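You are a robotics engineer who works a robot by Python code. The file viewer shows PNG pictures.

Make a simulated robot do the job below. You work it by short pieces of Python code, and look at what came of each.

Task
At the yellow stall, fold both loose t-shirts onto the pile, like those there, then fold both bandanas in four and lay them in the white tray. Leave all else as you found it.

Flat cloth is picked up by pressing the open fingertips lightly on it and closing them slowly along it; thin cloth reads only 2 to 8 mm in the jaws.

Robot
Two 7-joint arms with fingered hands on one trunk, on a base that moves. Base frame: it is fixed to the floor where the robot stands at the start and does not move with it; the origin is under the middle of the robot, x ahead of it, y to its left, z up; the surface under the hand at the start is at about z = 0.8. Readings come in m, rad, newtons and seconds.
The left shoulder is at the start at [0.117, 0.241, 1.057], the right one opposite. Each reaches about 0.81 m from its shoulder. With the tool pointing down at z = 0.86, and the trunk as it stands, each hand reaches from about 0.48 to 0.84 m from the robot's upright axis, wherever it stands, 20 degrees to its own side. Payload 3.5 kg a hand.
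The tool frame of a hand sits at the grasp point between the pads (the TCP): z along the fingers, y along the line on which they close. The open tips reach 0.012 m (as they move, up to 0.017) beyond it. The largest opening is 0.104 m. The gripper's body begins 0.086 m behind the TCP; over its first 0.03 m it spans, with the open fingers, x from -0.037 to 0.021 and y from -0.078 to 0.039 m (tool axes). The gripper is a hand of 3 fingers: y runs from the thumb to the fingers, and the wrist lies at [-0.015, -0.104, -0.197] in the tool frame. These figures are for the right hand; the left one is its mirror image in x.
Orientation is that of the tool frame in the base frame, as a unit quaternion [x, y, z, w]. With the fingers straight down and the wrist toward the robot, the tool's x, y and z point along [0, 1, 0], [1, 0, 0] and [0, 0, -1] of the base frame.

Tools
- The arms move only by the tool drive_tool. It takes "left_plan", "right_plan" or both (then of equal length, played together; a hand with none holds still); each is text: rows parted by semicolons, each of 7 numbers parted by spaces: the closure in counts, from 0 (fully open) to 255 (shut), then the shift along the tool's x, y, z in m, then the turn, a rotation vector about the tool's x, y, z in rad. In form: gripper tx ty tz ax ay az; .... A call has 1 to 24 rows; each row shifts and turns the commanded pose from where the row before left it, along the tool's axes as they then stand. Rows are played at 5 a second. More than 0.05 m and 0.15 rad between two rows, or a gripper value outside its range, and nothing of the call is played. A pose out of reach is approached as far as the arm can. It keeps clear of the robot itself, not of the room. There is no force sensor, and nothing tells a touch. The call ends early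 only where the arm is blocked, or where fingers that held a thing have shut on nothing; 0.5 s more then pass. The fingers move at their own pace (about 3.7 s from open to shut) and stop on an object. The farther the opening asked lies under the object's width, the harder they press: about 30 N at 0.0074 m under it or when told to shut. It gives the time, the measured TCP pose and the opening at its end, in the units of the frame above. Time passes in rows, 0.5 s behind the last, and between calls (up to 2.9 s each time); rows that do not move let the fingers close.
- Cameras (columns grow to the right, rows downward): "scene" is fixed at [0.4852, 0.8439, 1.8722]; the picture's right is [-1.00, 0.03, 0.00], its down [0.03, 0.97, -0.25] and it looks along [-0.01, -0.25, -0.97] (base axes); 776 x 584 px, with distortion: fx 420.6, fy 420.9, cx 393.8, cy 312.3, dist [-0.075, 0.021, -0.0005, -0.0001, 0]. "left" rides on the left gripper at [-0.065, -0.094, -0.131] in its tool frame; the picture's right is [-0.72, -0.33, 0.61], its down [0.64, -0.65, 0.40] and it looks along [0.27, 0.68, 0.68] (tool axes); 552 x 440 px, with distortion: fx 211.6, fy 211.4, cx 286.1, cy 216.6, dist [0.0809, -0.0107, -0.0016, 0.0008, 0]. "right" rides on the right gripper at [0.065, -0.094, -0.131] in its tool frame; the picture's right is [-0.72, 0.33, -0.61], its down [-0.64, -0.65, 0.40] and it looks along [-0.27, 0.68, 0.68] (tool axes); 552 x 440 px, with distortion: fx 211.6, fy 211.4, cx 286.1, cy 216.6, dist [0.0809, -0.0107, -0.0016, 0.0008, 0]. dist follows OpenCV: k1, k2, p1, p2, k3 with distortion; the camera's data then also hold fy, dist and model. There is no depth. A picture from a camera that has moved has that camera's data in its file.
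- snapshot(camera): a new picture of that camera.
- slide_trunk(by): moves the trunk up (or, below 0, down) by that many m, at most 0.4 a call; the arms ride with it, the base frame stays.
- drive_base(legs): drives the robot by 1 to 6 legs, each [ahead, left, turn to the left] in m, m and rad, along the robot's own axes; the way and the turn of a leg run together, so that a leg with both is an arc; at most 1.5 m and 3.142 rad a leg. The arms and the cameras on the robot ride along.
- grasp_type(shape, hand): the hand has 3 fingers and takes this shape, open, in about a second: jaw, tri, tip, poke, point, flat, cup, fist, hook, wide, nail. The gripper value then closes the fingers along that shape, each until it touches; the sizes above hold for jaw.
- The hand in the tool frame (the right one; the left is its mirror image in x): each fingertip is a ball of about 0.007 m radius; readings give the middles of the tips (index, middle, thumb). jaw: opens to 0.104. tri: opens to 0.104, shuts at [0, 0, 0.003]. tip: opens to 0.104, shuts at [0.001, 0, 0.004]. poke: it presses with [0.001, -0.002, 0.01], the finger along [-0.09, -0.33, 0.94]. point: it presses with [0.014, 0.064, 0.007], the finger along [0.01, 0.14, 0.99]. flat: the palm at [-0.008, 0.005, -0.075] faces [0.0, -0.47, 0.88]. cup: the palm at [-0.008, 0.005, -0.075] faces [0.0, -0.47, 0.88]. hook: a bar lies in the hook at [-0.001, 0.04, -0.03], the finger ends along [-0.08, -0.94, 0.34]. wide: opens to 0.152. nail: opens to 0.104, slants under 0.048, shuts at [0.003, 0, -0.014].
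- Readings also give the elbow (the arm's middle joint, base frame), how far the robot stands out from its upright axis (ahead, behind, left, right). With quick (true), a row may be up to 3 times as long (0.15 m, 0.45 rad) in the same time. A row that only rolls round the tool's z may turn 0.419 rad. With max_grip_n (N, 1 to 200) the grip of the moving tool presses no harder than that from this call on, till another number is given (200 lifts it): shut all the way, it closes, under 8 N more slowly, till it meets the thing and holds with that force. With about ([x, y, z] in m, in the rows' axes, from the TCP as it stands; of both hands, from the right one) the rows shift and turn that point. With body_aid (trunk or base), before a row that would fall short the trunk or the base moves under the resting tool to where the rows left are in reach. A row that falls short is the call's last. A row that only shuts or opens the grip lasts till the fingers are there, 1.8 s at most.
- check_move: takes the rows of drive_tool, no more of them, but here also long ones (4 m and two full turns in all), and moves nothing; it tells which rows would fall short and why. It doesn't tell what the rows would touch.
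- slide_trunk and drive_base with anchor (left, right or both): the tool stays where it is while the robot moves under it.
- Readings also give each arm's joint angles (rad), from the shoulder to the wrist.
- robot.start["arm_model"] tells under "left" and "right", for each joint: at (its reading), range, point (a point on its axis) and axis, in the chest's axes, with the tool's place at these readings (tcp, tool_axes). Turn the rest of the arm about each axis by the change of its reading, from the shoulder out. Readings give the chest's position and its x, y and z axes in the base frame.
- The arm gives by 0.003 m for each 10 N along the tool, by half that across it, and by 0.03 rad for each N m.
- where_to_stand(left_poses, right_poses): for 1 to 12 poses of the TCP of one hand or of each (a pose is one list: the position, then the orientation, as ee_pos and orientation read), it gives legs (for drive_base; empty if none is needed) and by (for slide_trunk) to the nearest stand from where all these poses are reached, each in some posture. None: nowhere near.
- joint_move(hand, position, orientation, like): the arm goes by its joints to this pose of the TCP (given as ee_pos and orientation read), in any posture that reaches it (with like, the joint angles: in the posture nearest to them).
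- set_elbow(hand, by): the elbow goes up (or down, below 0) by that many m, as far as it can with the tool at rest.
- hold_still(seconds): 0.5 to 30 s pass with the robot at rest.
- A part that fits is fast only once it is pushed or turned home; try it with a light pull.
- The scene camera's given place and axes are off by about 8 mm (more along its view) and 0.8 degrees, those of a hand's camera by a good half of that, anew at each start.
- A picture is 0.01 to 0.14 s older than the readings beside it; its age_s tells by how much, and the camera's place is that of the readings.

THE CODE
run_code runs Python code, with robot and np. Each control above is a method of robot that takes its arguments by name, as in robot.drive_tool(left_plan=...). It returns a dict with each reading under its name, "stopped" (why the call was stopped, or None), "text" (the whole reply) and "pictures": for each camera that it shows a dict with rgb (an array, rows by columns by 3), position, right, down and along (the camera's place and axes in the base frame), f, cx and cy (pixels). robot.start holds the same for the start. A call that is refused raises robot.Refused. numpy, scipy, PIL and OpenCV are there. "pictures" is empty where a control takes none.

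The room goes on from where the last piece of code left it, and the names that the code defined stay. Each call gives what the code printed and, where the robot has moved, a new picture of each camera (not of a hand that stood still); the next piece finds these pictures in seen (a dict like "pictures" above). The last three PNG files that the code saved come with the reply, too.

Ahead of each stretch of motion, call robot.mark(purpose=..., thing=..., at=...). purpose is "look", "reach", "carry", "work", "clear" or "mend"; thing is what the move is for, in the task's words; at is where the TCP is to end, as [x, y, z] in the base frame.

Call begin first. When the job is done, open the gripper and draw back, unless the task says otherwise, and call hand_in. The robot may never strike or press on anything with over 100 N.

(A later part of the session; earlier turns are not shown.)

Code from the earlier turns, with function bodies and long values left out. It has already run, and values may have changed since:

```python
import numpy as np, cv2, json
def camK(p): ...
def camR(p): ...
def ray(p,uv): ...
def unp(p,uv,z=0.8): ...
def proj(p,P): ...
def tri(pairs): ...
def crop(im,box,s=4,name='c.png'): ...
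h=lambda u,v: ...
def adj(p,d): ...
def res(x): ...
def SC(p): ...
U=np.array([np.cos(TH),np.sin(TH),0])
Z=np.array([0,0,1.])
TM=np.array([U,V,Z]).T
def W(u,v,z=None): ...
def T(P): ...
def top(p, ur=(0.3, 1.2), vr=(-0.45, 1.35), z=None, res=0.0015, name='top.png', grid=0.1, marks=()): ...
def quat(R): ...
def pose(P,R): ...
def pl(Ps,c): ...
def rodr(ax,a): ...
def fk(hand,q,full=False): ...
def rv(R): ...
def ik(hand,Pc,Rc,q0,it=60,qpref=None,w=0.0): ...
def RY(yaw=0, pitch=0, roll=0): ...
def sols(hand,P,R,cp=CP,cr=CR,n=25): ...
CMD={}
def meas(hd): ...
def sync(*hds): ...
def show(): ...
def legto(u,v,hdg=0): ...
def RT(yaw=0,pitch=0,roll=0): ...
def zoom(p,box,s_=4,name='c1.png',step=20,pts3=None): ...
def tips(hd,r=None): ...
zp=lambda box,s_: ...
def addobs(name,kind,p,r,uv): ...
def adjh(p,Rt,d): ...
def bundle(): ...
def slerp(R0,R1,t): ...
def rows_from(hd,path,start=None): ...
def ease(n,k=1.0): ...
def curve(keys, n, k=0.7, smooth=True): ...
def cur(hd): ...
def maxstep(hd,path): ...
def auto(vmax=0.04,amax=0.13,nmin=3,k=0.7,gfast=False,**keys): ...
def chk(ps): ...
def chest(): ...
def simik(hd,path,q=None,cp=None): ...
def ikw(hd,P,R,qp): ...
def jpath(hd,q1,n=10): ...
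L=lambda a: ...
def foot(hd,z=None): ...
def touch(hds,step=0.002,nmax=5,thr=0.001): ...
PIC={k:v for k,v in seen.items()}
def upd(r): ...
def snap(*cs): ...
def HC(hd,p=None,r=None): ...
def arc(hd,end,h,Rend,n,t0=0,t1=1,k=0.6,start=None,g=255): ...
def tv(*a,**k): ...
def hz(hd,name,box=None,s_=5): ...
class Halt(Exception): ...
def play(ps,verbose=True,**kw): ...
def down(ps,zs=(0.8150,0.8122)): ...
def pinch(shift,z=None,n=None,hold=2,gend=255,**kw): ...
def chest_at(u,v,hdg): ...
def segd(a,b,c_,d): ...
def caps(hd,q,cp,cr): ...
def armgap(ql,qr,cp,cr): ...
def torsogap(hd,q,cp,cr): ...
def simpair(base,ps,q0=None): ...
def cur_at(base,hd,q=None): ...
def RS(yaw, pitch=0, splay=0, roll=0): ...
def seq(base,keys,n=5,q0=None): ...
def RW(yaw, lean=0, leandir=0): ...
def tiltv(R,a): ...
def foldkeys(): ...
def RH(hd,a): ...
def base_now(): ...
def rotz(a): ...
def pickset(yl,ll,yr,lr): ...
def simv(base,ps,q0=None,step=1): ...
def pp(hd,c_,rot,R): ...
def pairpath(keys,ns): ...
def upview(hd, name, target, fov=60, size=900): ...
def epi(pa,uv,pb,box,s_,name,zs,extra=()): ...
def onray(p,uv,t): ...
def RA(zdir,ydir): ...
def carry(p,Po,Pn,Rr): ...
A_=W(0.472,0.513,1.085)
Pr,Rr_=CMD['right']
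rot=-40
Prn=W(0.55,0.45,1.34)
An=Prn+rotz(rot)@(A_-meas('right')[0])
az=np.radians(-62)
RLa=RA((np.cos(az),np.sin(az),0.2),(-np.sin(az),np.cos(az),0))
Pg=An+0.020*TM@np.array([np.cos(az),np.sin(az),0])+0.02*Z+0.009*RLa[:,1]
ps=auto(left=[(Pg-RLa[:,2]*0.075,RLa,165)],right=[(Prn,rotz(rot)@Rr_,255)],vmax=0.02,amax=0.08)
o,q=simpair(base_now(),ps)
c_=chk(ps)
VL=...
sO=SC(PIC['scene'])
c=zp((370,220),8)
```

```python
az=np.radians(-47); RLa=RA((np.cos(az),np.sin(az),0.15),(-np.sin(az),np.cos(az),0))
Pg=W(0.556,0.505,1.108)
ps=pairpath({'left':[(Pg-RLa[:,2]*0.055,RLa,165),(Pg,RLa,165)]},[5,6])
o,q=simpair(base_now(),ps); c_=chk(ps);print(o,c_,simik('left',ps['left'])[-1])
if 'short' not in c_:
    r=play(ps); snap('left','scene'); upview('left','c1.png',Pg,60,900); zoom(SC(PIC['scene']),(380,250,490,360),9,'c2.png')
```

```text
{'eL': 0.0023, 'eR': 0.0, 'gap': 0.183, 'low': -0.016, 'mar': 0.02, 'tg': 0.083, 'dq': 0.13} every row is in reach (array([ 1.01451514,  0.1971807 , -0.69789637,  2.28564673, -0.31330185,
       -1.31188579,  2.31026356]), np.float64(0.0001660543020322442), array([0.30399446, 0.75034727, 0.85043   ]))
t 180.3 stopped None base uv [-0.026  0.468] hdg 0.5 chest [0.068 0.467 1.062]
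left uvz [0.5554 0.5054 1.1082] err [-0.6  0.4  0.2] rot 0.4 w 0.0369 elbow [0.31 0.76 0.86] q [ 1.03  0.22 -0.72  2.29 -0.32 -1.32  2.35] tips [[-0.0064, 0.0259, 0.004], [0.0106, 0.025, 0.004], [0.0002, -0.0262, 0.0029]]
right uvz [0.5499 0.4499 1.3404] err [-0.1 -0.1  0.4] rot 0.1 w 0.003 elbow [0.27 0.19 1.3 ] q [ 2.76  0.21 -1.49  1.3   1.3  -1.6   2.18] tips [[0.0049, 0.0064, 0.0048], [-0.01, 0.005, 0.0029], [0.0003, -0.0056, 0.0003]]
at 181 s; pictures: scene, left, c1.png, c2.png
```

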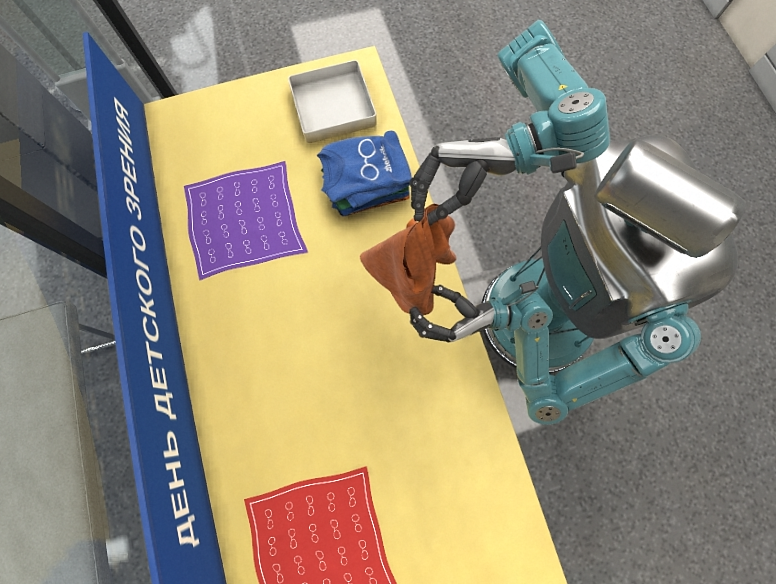

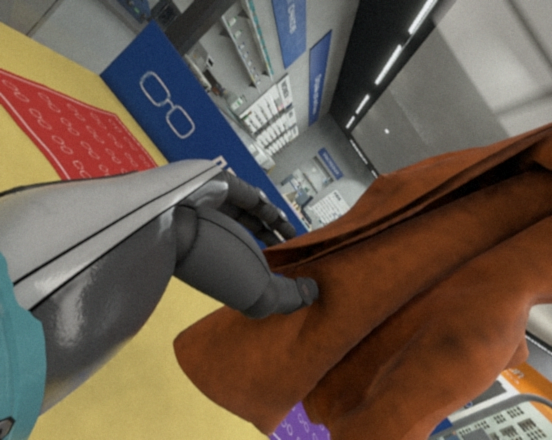

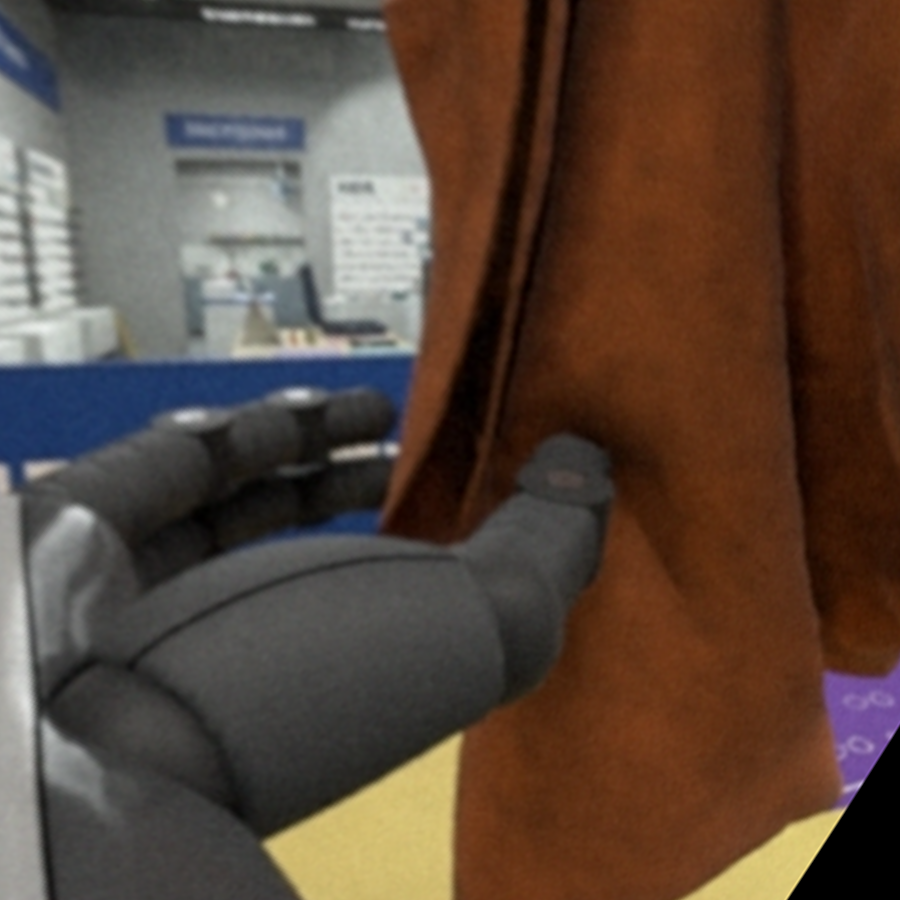

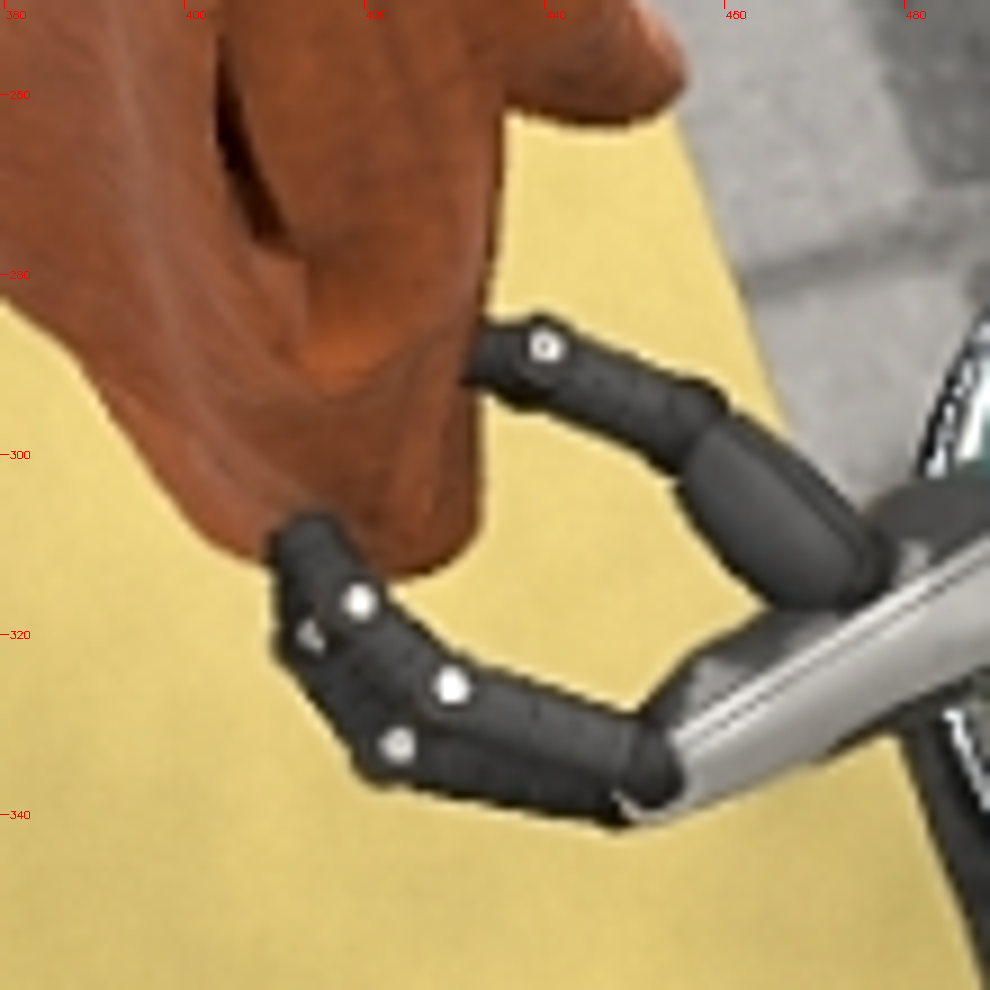

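```python
P,R=CMD['left']
p=[(P+R[:,1]*dy+R[:,2]*dz,R,165) for dy,dz in((0.003,-0.004),(0.008,-0.006),(0.013,-0.004),(0.016,0.001),(0.018,0.006),(0.018,0.009))]
r=play({'left':p}); snap('left','scene'); upview('left','c1.png',CMD['left'][0],60,900); zoom(SC(PIC['scene']),(370,250,480,360),9,'c2.png')
```

```text
t 183.0 stopped None base uv [-0.026  0.468] hdg 0.5 chest [0.069 0.467 1.062]
left uvz [0.5749 0.511  1.109 ] err [-0.3  0.2 -0.3] rot 0.3 w 0.0369 elbow [0.31 0.76 0.86] q [ 1.04  0.23 -0.69  2.22 -0.28 -1.26  2.34] tips [[-0.0064, 0.0259, 0.004], [0.0106, 0.025, 0.004], [0.0002, -0.0262, 0.0029]]
right uvz [0.5503 0.4497 1.34  ] err [ 0.3 -0.3  0. ] rot 0.2 w 0.0029 elbow [0.27 0.19 1.3 ] q [ 2.76  0.21 -1.49  1.3   1.3  -1.6   2.18] tips [[0.0049, 0.0064, 0.0048], [-0.01, 0.005, 0.0029], [0.0003, -0.0056, 0.0003]]
at 183 s; pictures: scene, left, c1.png, c2.png
```

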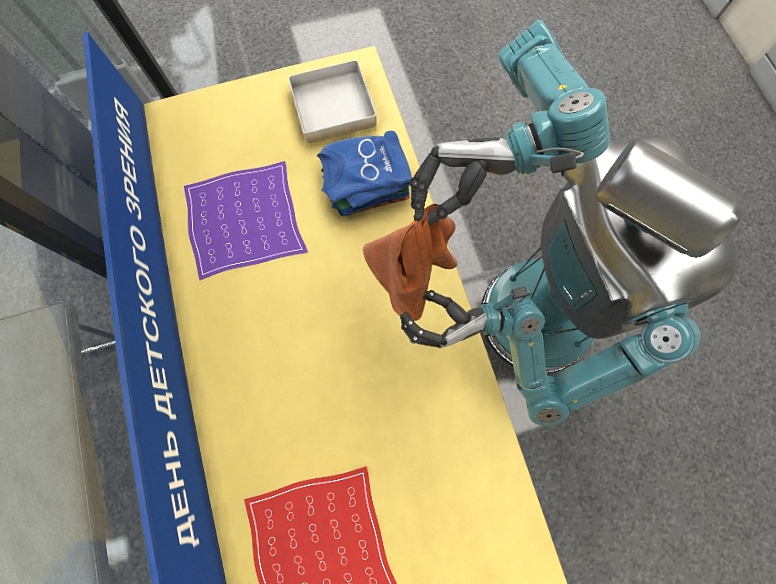

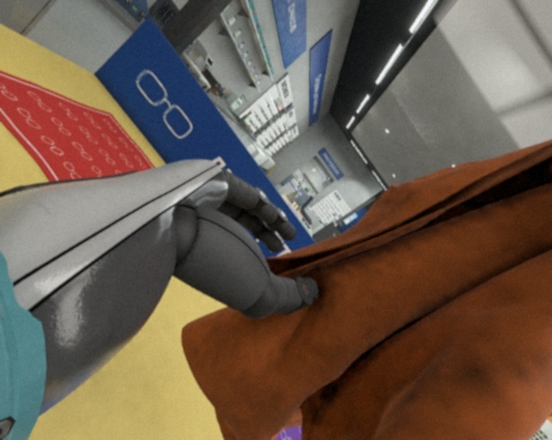

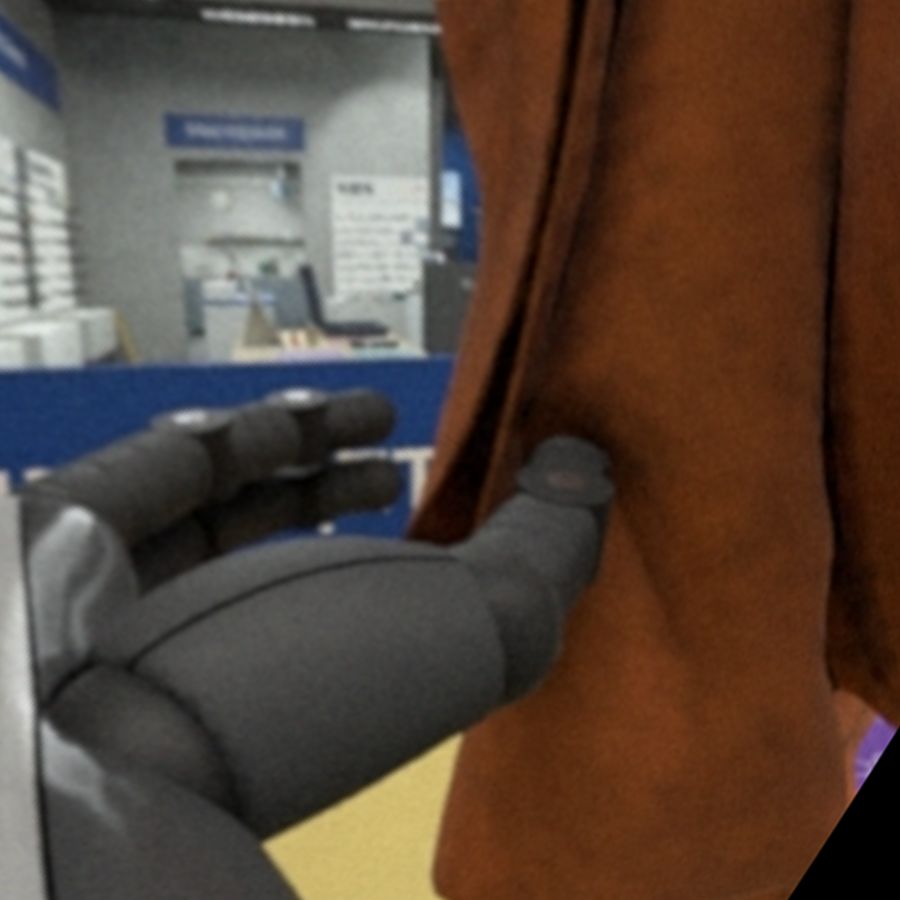

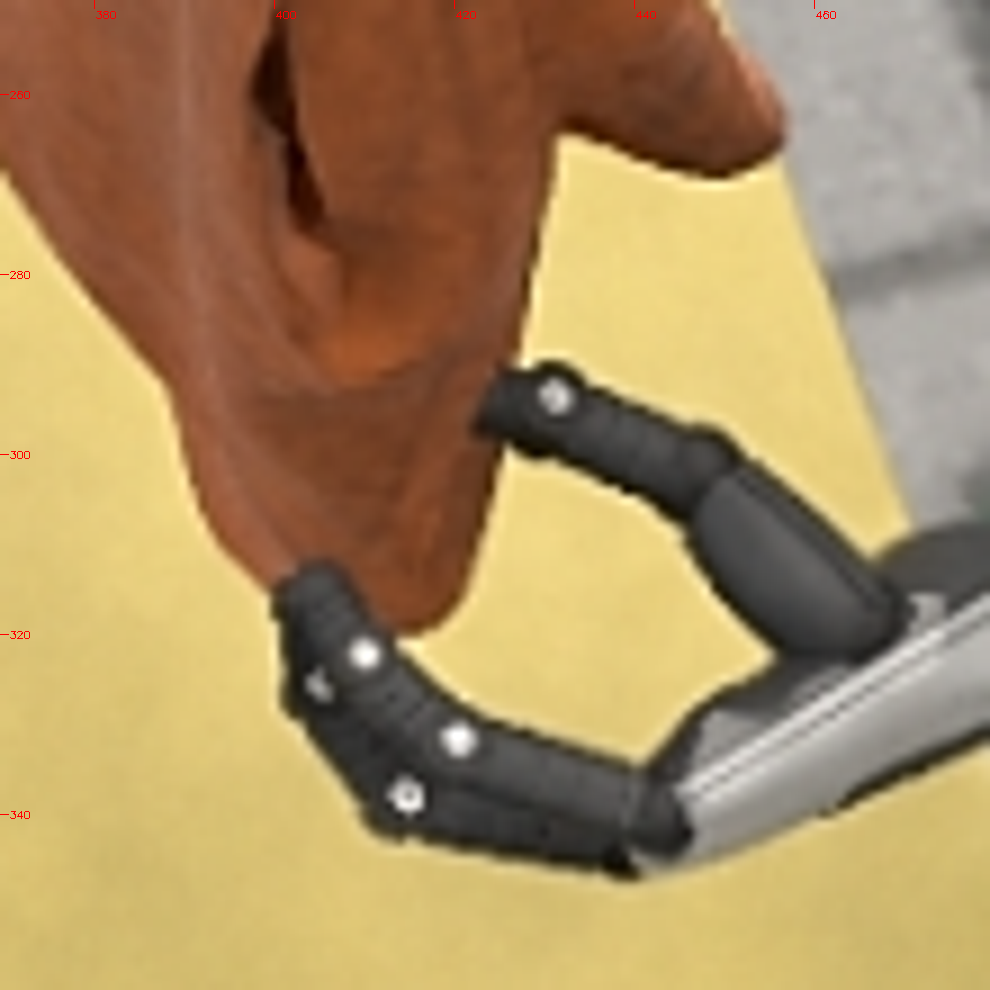

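```python
P,R=CMD['left']; n=8
p=[(P+R[:,2]*0.003*i/n-R[:,1]*0.018*i/n,R,165+90*i/n) for i in range(1,n+1)]
r=play({'left':p+[p[-1]]*2},max_grip_n=15)
robot.mark(purpose='work',thing='orange t-shirt, spread by its hem corners',at=L(W(0.53,0.62,1.28)))
P,R=CMD['left']
r=play(auto(left=[(P+TM@np.array([-0.005,0.06,0.035]),slerp(R,RA((0.25,-1,-0.75),(1,0,0)),0.2),255)],vmax=0.02))
snap('left','scene'); upview('left','c1.png',CMD['left'][0],80,900); zoom(SC(PIC['scene']),(350,220,490,370),7,'c2.png')
```

```text
t 186.2 stopped None base uv [-0.026  0.468] hdg 0.5 chest [0.069 0.467 1.062]
left uvz [0.5642 0.4969 1.1096] err [ 0.1  0.6 -0.2] rot 0.3 w 0.0067 elbow [0.31 0.76 0.86] q [ 1.07  0.22 -0.75  2.24 -0.32 -1.31  2.38] tips [[-0.0071, 0.0078, 0.0037], [0.0108, 0.0067, 0.0026], [-0.001, -0.005, 0.0014]]
right uvz [0.5503 0.4498 1.34  ] err [ 0.3 -0.2  0. ] rot 0.2 w 0.0029 elbow [0.27 0.19 1.3 ] q [ 2.76  0.21 -1.49  1.3   1.3  -1.6   2.18] tips [[0.0049, 0.0064, 0.0048], [-0.01, 0.005, 0.0029], [0.0003, -0.0056, 0.0003]]
t 187.8 stopped None base uv [-0.026  0.468] hdg 0.5 chest [0.069 0.467 1.062]
left uvz [0.5585 0.557  1.145 ] err [-0.6  0.7  0.2] rot 0.1 w 0.0063 elbow [0.32 0.83 0.91] q [ 1.2   0.46 -0.54  2.32  0.2  -1.34  2.19] tips [[-0.0059, 0.0095, 0.0036], [0.0096, 0.007, 0.0028], [-0.0006, -0.0056, 0.002]]
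right uvz [0.5502 0.4496 1.3401] err [ 0.2 -0.4  0.1] rot 0.2 w 0.0029 elbow [0.27 0.19 1.3 ] q [ 2.76  0.21 -1.49  1.3   1.3  -1.6   2.18] tips [[0.0049, 0.0064, 0.0048], [-0.01, 0.005, 0.0029], [0.0003, -0.0056, 0.0003]]
at 188 s; pictures: scene, left, c1.png, c2.png
```

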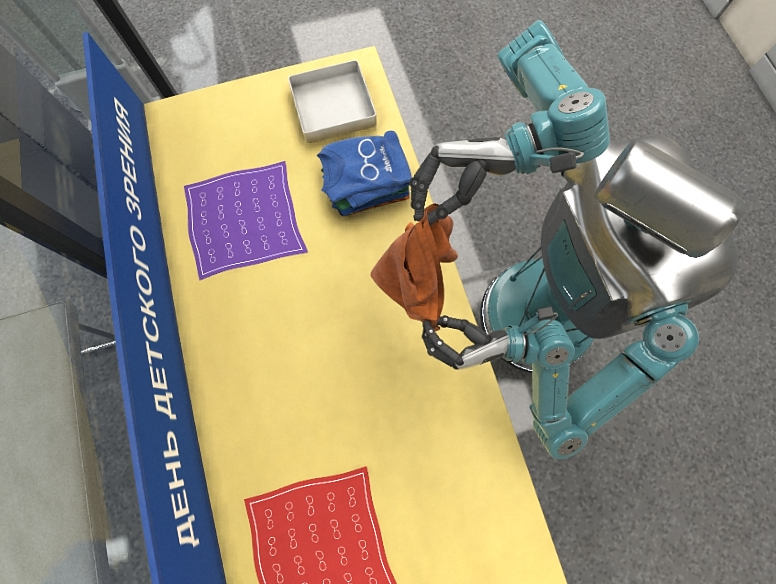

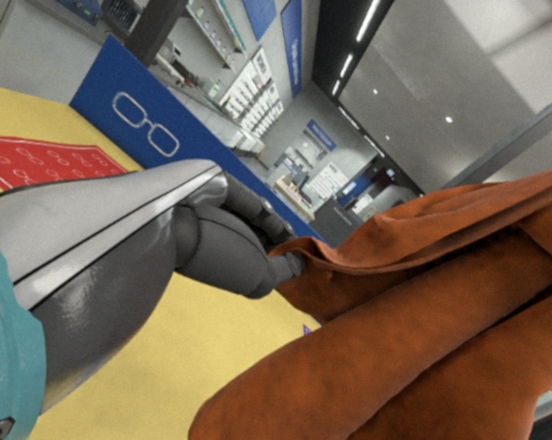

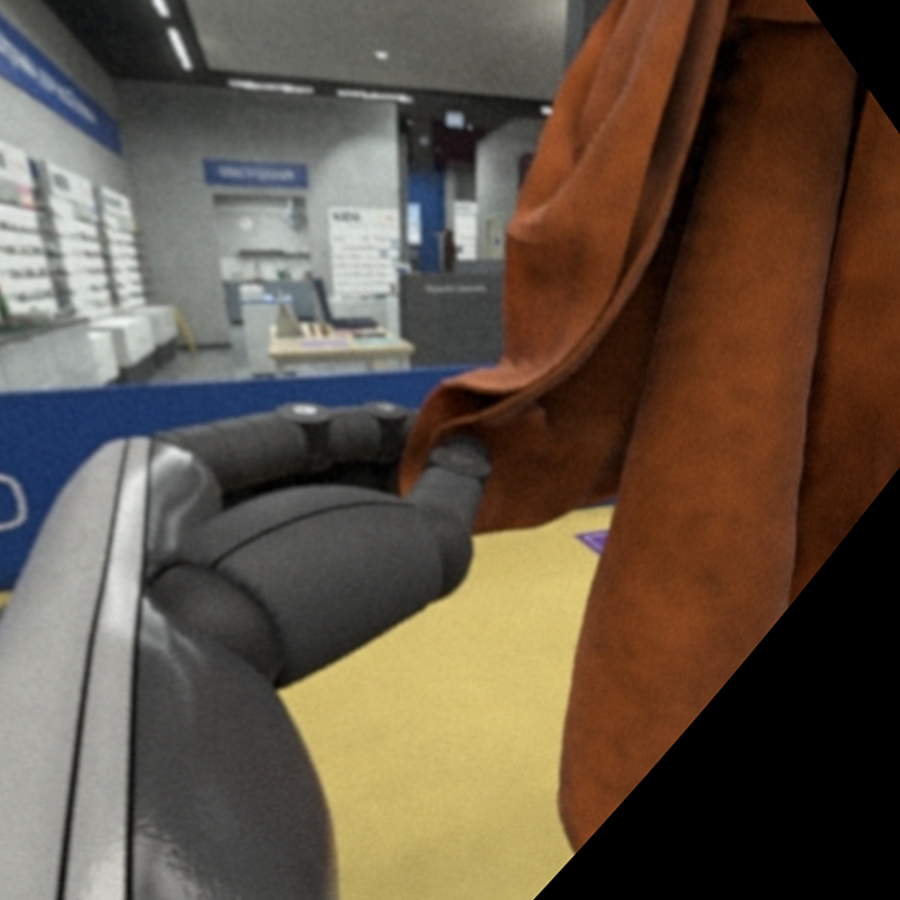

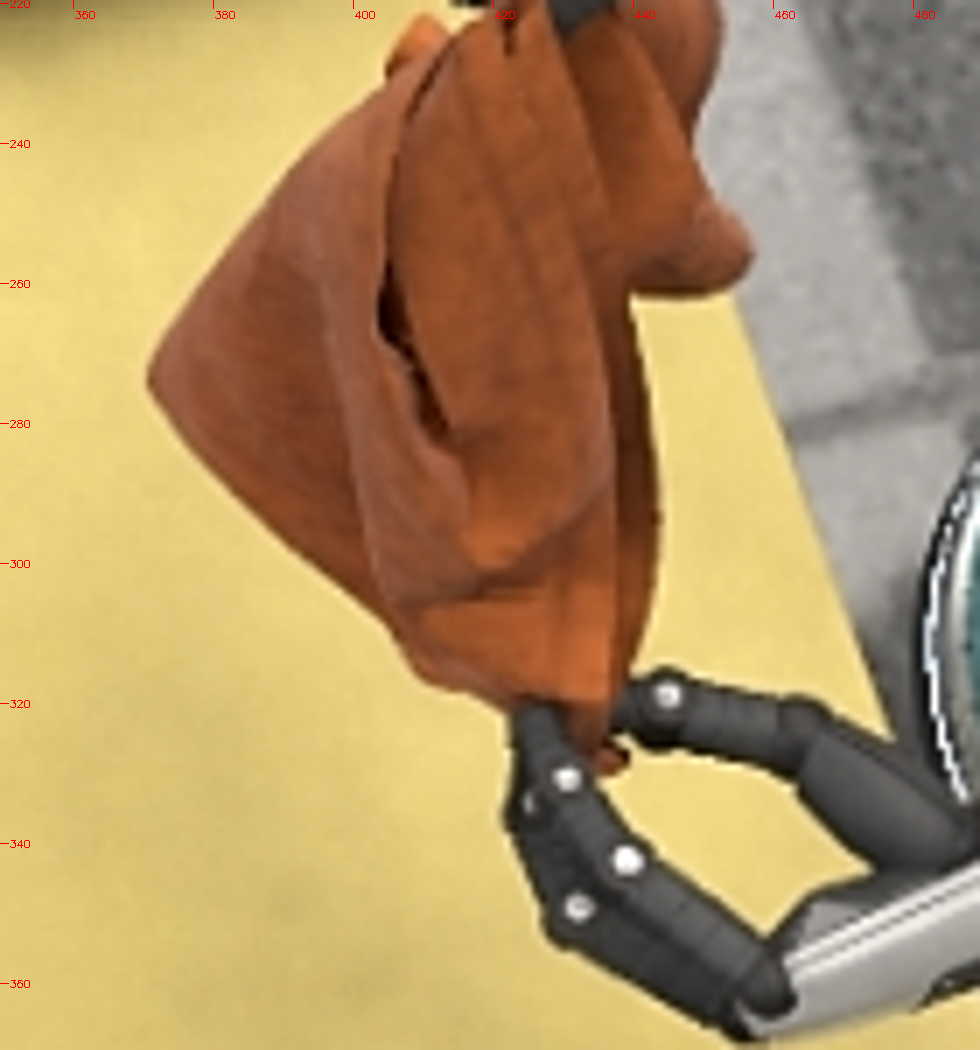

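```python
def RHem(hd,el=0.9,fw=0.25): return RA((fw,-1 if hd=='left' else 1,-el),(1,0,0))
keys={'left':[(W(0.54,0.605,1.21),slerp(CMD['left'][1],RHem('left'),0.55),255),(W(0.52,0.615,1.285),RHem('left'),255)],
      'right':[(W(0.535,0.40,1.315),slerp(CMD['right'][1],RHem('right'),0.55),255),(W(0.52,0.36,1.285),RHem('right'),255)]}
ps=pairpath(keys,[7,7])
print([round(float(np.linalg.norm(a[0]-b[0])),3) for a,b in zip(ps['left'],ps['right'])])
o,q=simpair(base_now(),ps); c_=chk(ps);print(o,c_,[maxstep(hd,ps[hd]) for hd in ps])
if 'short' not in c_ and o['gap']>0.015:
    r=play(ps); snap('left','right','scene')
    upview('right','c1.png',W(0.52,0.53,1.12),85); upview('left','c2.png',W(0.52,0.45,1.12),85); zoom(SC(PIC['scene']),(350,160,510,380),5,'c3.png')
```

```text
[0.221, 0.221, 0.222, 0.224, 0.226, 0.229, 0.23, 0.232, 0.235, 0.238, 0.241, 0.246, 0.25, 0.255]
{'eL': 0.0, 'eR': 0.0, 'gap': 0.165, 'low': 0.073, 'mar': 0.19, 'tg': 0.115, 'dq': 0.13} every row is in reach [(np.float64(0.013204815421618013), np.float64(0.06606823024684129)), (np.float64(0.008693242937714802), np.float64(0.05610940847110353))]
t 192.7 stopped None base uv [-0.026  0.468] hdg 0.5 chest [0.068 0.467 1.063]
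left uvz [0.5203 0.6147 1.2851] err [ 0.3 -0.3  0.1] rot 0.2 w 0.0061 elbow [0.34 0.86 1.13] q [ 2.04  0.55 -0.5   1.58  1.3  -1.72  1.3 ] tips [[-0.0059, 0.0095, 0.0036], [0.0092, 0.0071, 0.0028], [-0.0006, -0.0056, 0.002]]
right uvz [0.5209 0.3596 1.2859] err [ 0.9 -0.4  0.9] rot 0.5 w 0.0029 elbow [0.28 0.04 1.2 ] q [ 2.45  0.76 -1.22  1.61  1.65 -1.27  1.43] tips [[0.0049, 0.0064, 0.0048], [-0.01, 0.005, 0.0029], [0.0003, -0.0056, 0.0003]]
at 193 s; pictures: scene, right, left, c1.png, c2.png, c3.png
```

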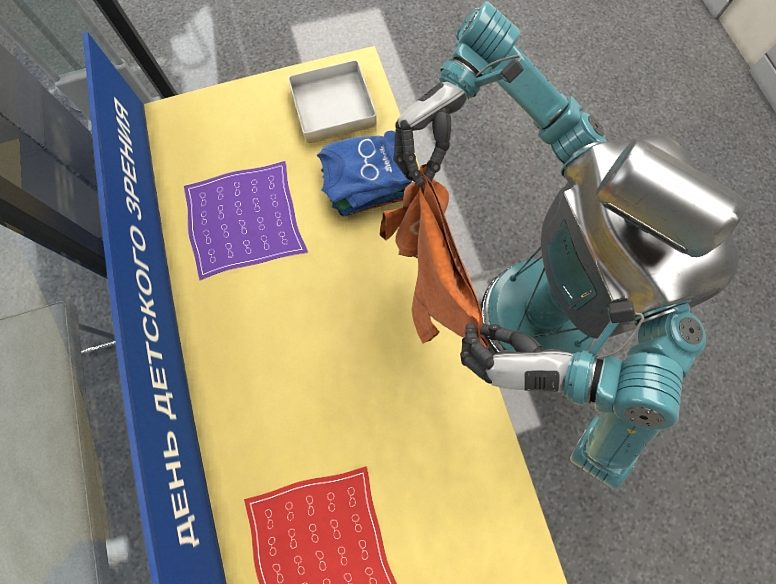

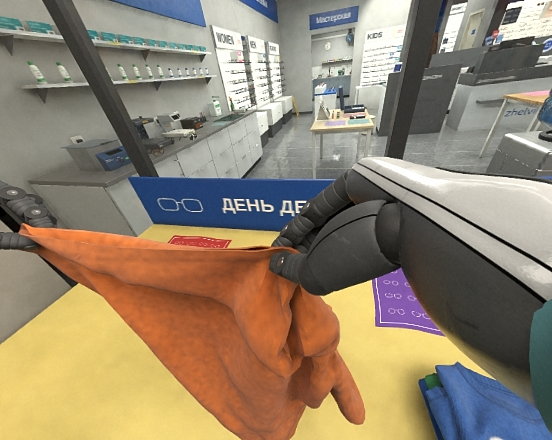

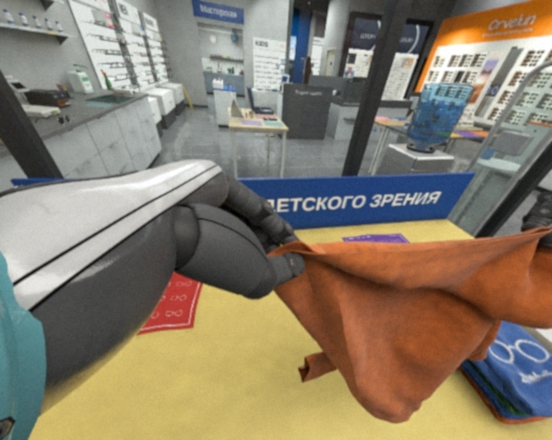

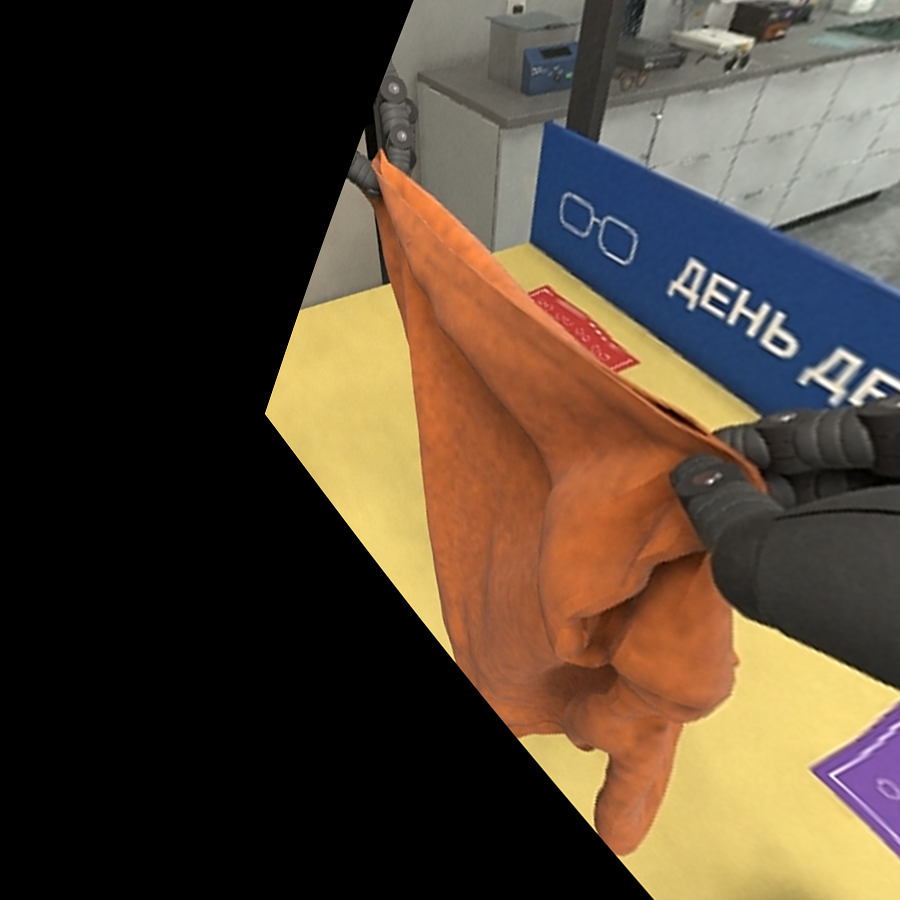

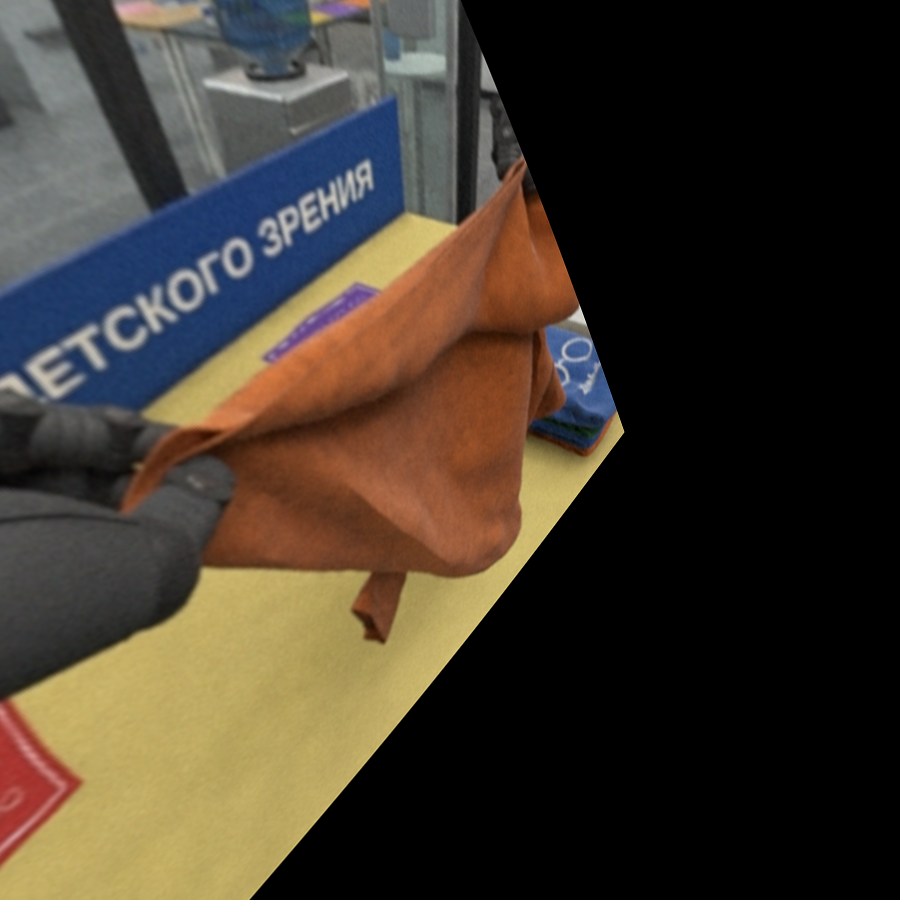

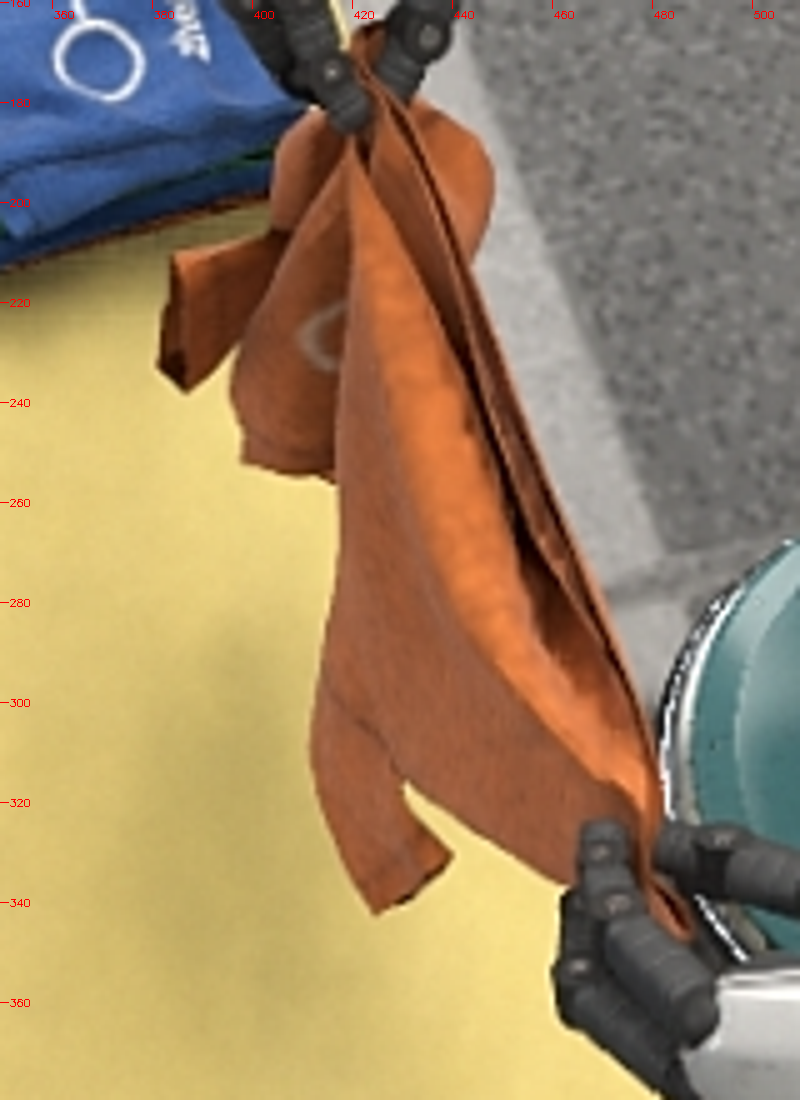

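```python
RHL=RA((0.3,-0.22,-1),(1,0,0)); RHR=RA((0.3,0.35,-1),(1,0,0))
ps=auto(left=[(W(0.53,0.62,1.29),RHL,255)],right=[(W(0.53,0.357,1.29),RHR,255)],amax=0.1)
o,q=simpair(base_now(),ps); c_=chk(ps);print(o,c_)
if 'short' not in c_:
    r=play(ps,verbose=False)
    off=[(0.03,0.07),(-0.02,-0.04),(0.03,0.07),(-0.02,-0.04),(0.0,0.0),(0.0,0.0)]
    ps={hd:[(CMD[hd][0]+du*U+dz*Z,CMD[hd][1],255) for du,dz in off] for hd in('left','right')}
    c_=chk(ps);print(c_)
    if 'short' not in c_:
        r=play(ps,quick=True); r=upd(robot.hold_still(seconds=0.8))
    snap('left','right','scene')
    upview('right','c1.png',W(0.53,0.5,1.08),85); upview('left','c2.png',W(0.53,0.47,1.08),85); zoom(SC(PIC['scene']),(350,160,510,380),5,'c3.png')
```

```text
{'eL': 0.0003, 'eR': 0.0002, 'gap': 0.153, 'low': 0.204, 'mar': 0.09, 'tg': 0.194, 'dq': 0.06} every row is in reach
every row is in reach
t 200.6 stopped None base uv [-0.026  0.468] hdg 0.5 chest [0.069 0.467 1.062]
left uvz [0.5306 0.62   1.2902] err [ 0.6 -0.   0.2] rot 0.1 w 0.0061 elbow [0.3  0.83 1.23] q [ 2.45  0.5  -1.02  1.38  1.29 -1.78  0.94] tips [[-0.0059, 0.0095, 0.0036], [0.0092, 0.0071, 0.0028], [-0.0006, -0.0056, 0.002]]
right uvz [0.5301 0.3572 1.29  ] err [0.1 0.2 0. ] rot 0.2 w 0.0029 elbow [0.28 0.1  1.26] q [ 2.64  0.53 -1.35  1.4   1.54 -1.53  1.12] tips [[0.0049, 0.0064, 0.0048], [-0.0098, 0.0051, 0.0017], [0.0003, -0.0056, 0.0003]]
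at 202 s; pictures: scene, right, left, c1.png, c2.png, c3.png
```

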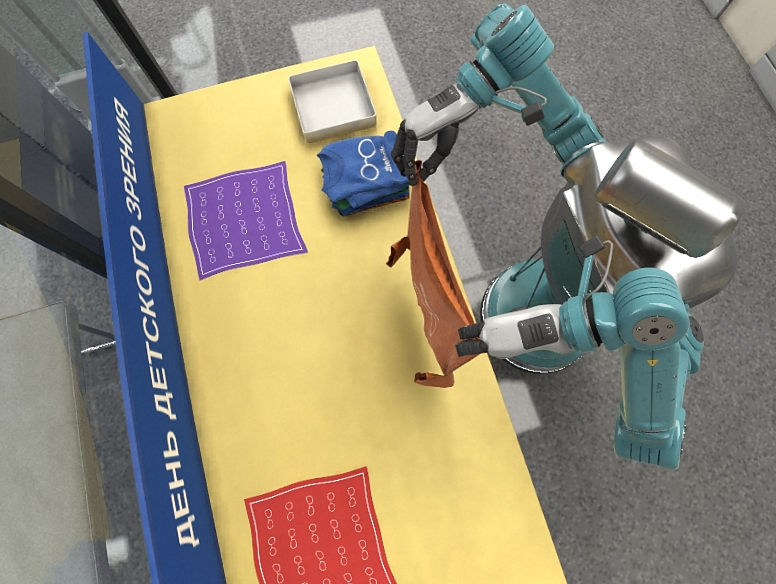

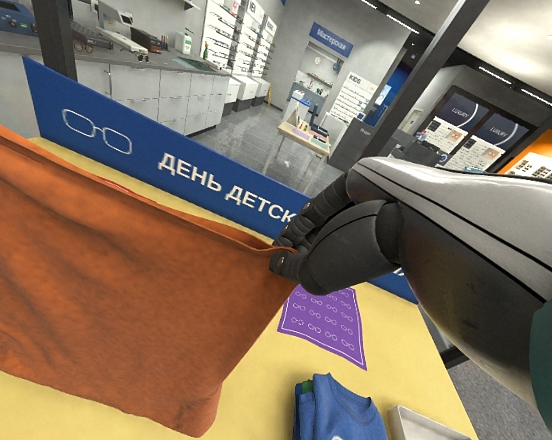

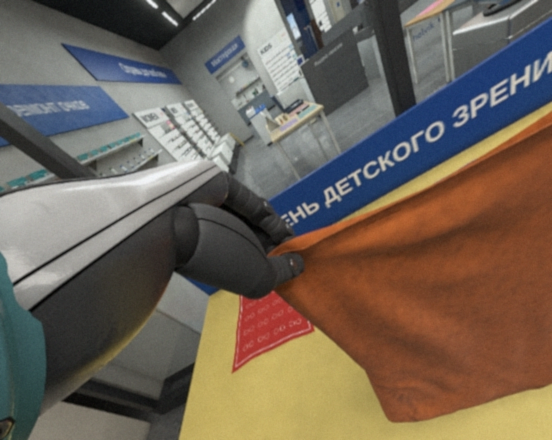

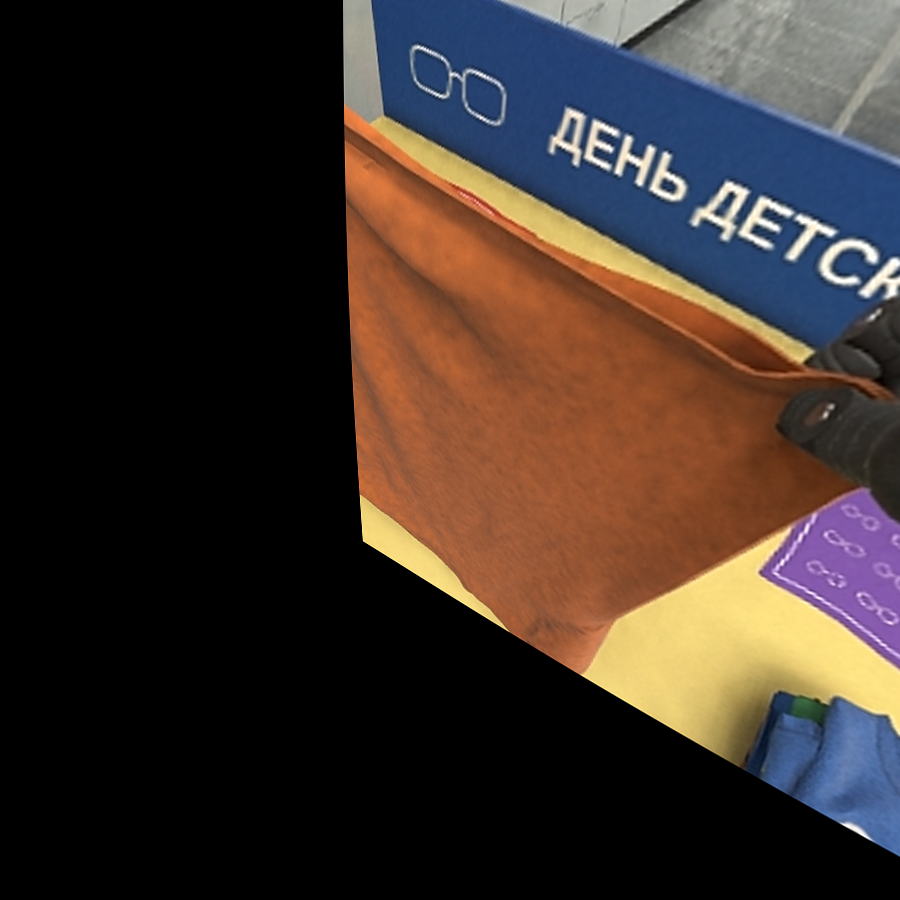

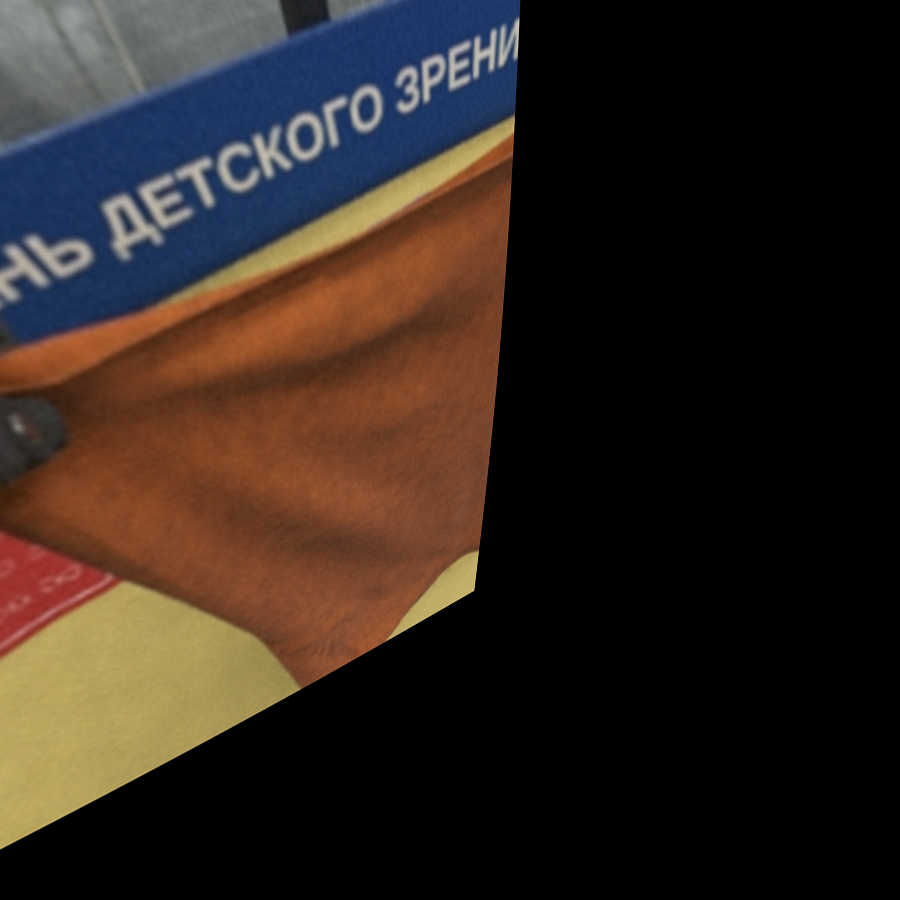

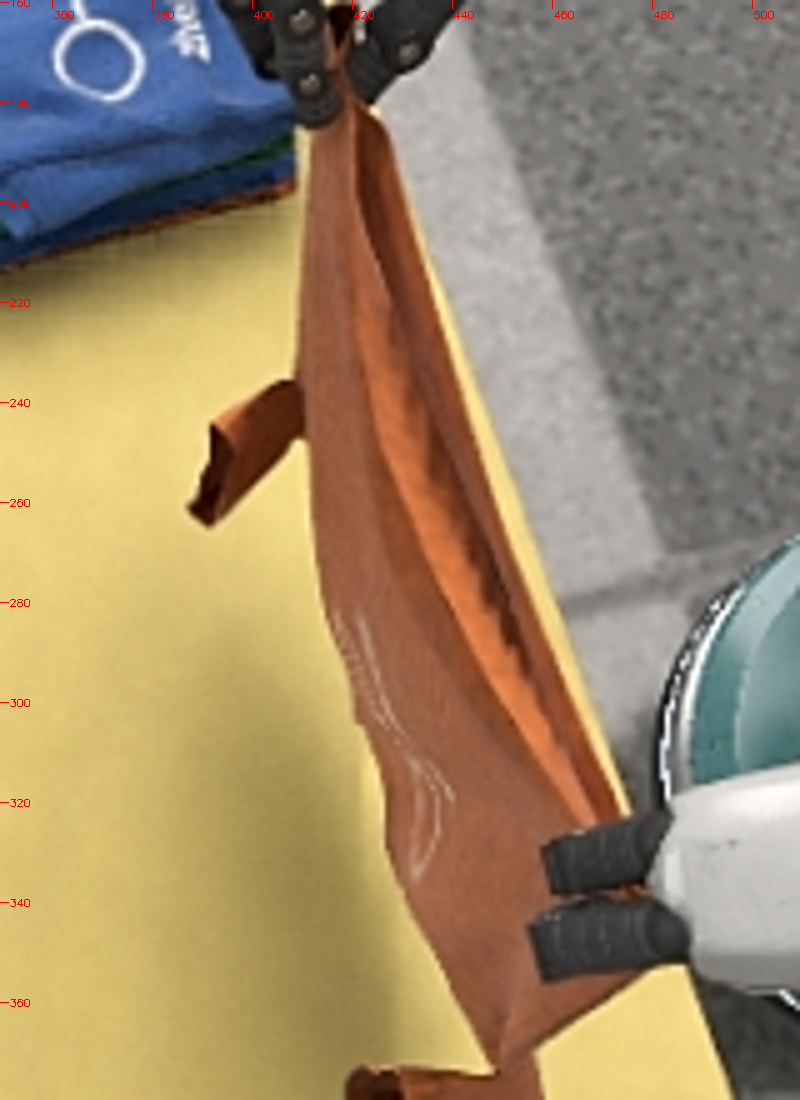

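```python
show()
snap('scene','left','right')
from PIL import Image
for c in ('scene','left','right'):
    Image.fromarray(PIC[c]['rgb']).save(f'/tmp/{c}.png')
```

```text
t 201.4 stopped None base uv [-0.026  0.468] hdg 0.5 chest [0.069 0.467 1.062]
left uvz [0.5305 0.6198 1.2902] err [ 0.5 -0.2  0.2] rot 0.1 w 0.0061 elbow [0.3  0.83 1.23] q [ 2.45  0.5  -1.02  1.38  1.29 -1.78  0.94] tips [[-0.0059, 0.0095, 0.0036], [0.0092, 0.0071, 0.0028], [-0.0006, -0.0056, 0.002]]
right uvz [0.5301 0.357  1.29  ] err [0.1 0.  0. ] rot 0.2 w 0.0029 elbow [0.28 0.1  1.26] q [ 2.64  0.53 -1.35  1.4   1.54 -1.53  1.13] tips [[0.0049, 0.0064, 0.0048], [-0.0098, 0.0051, 0.0017], [0.0003, -0.0056, 0.0003]]
at 205 s; pictures: scene.png, left.png, right.png
```

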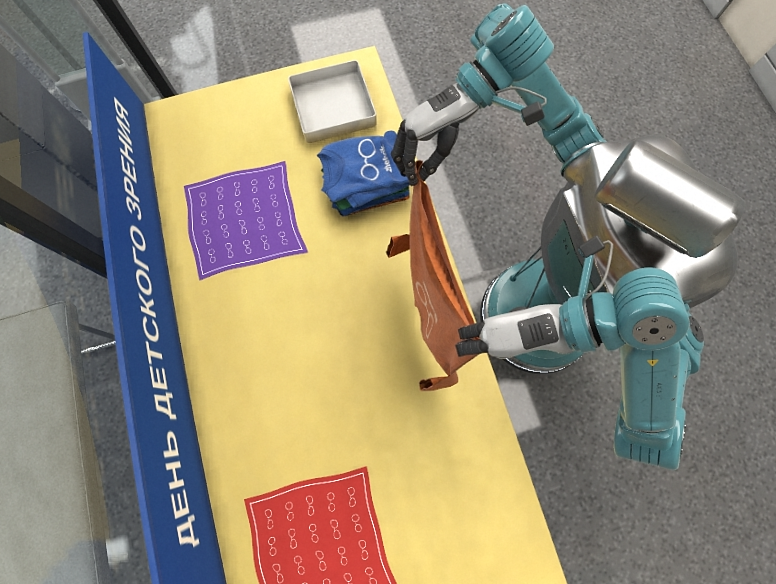

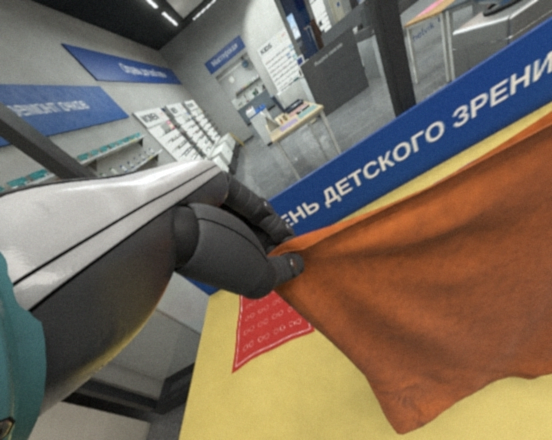

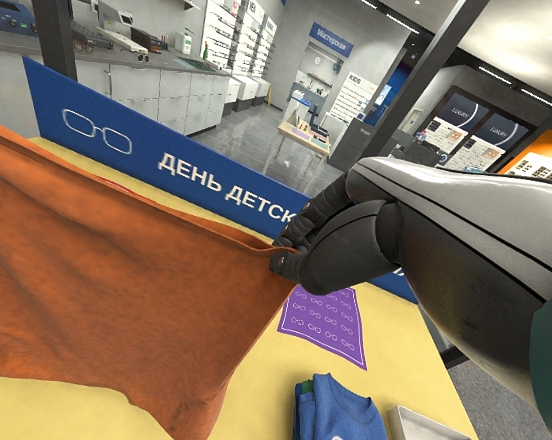

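```python
zoom(PIC['scene'],(360,140,520,420),4,'c1.png')
```

```text
at 205 s; pictures: c1.png
```

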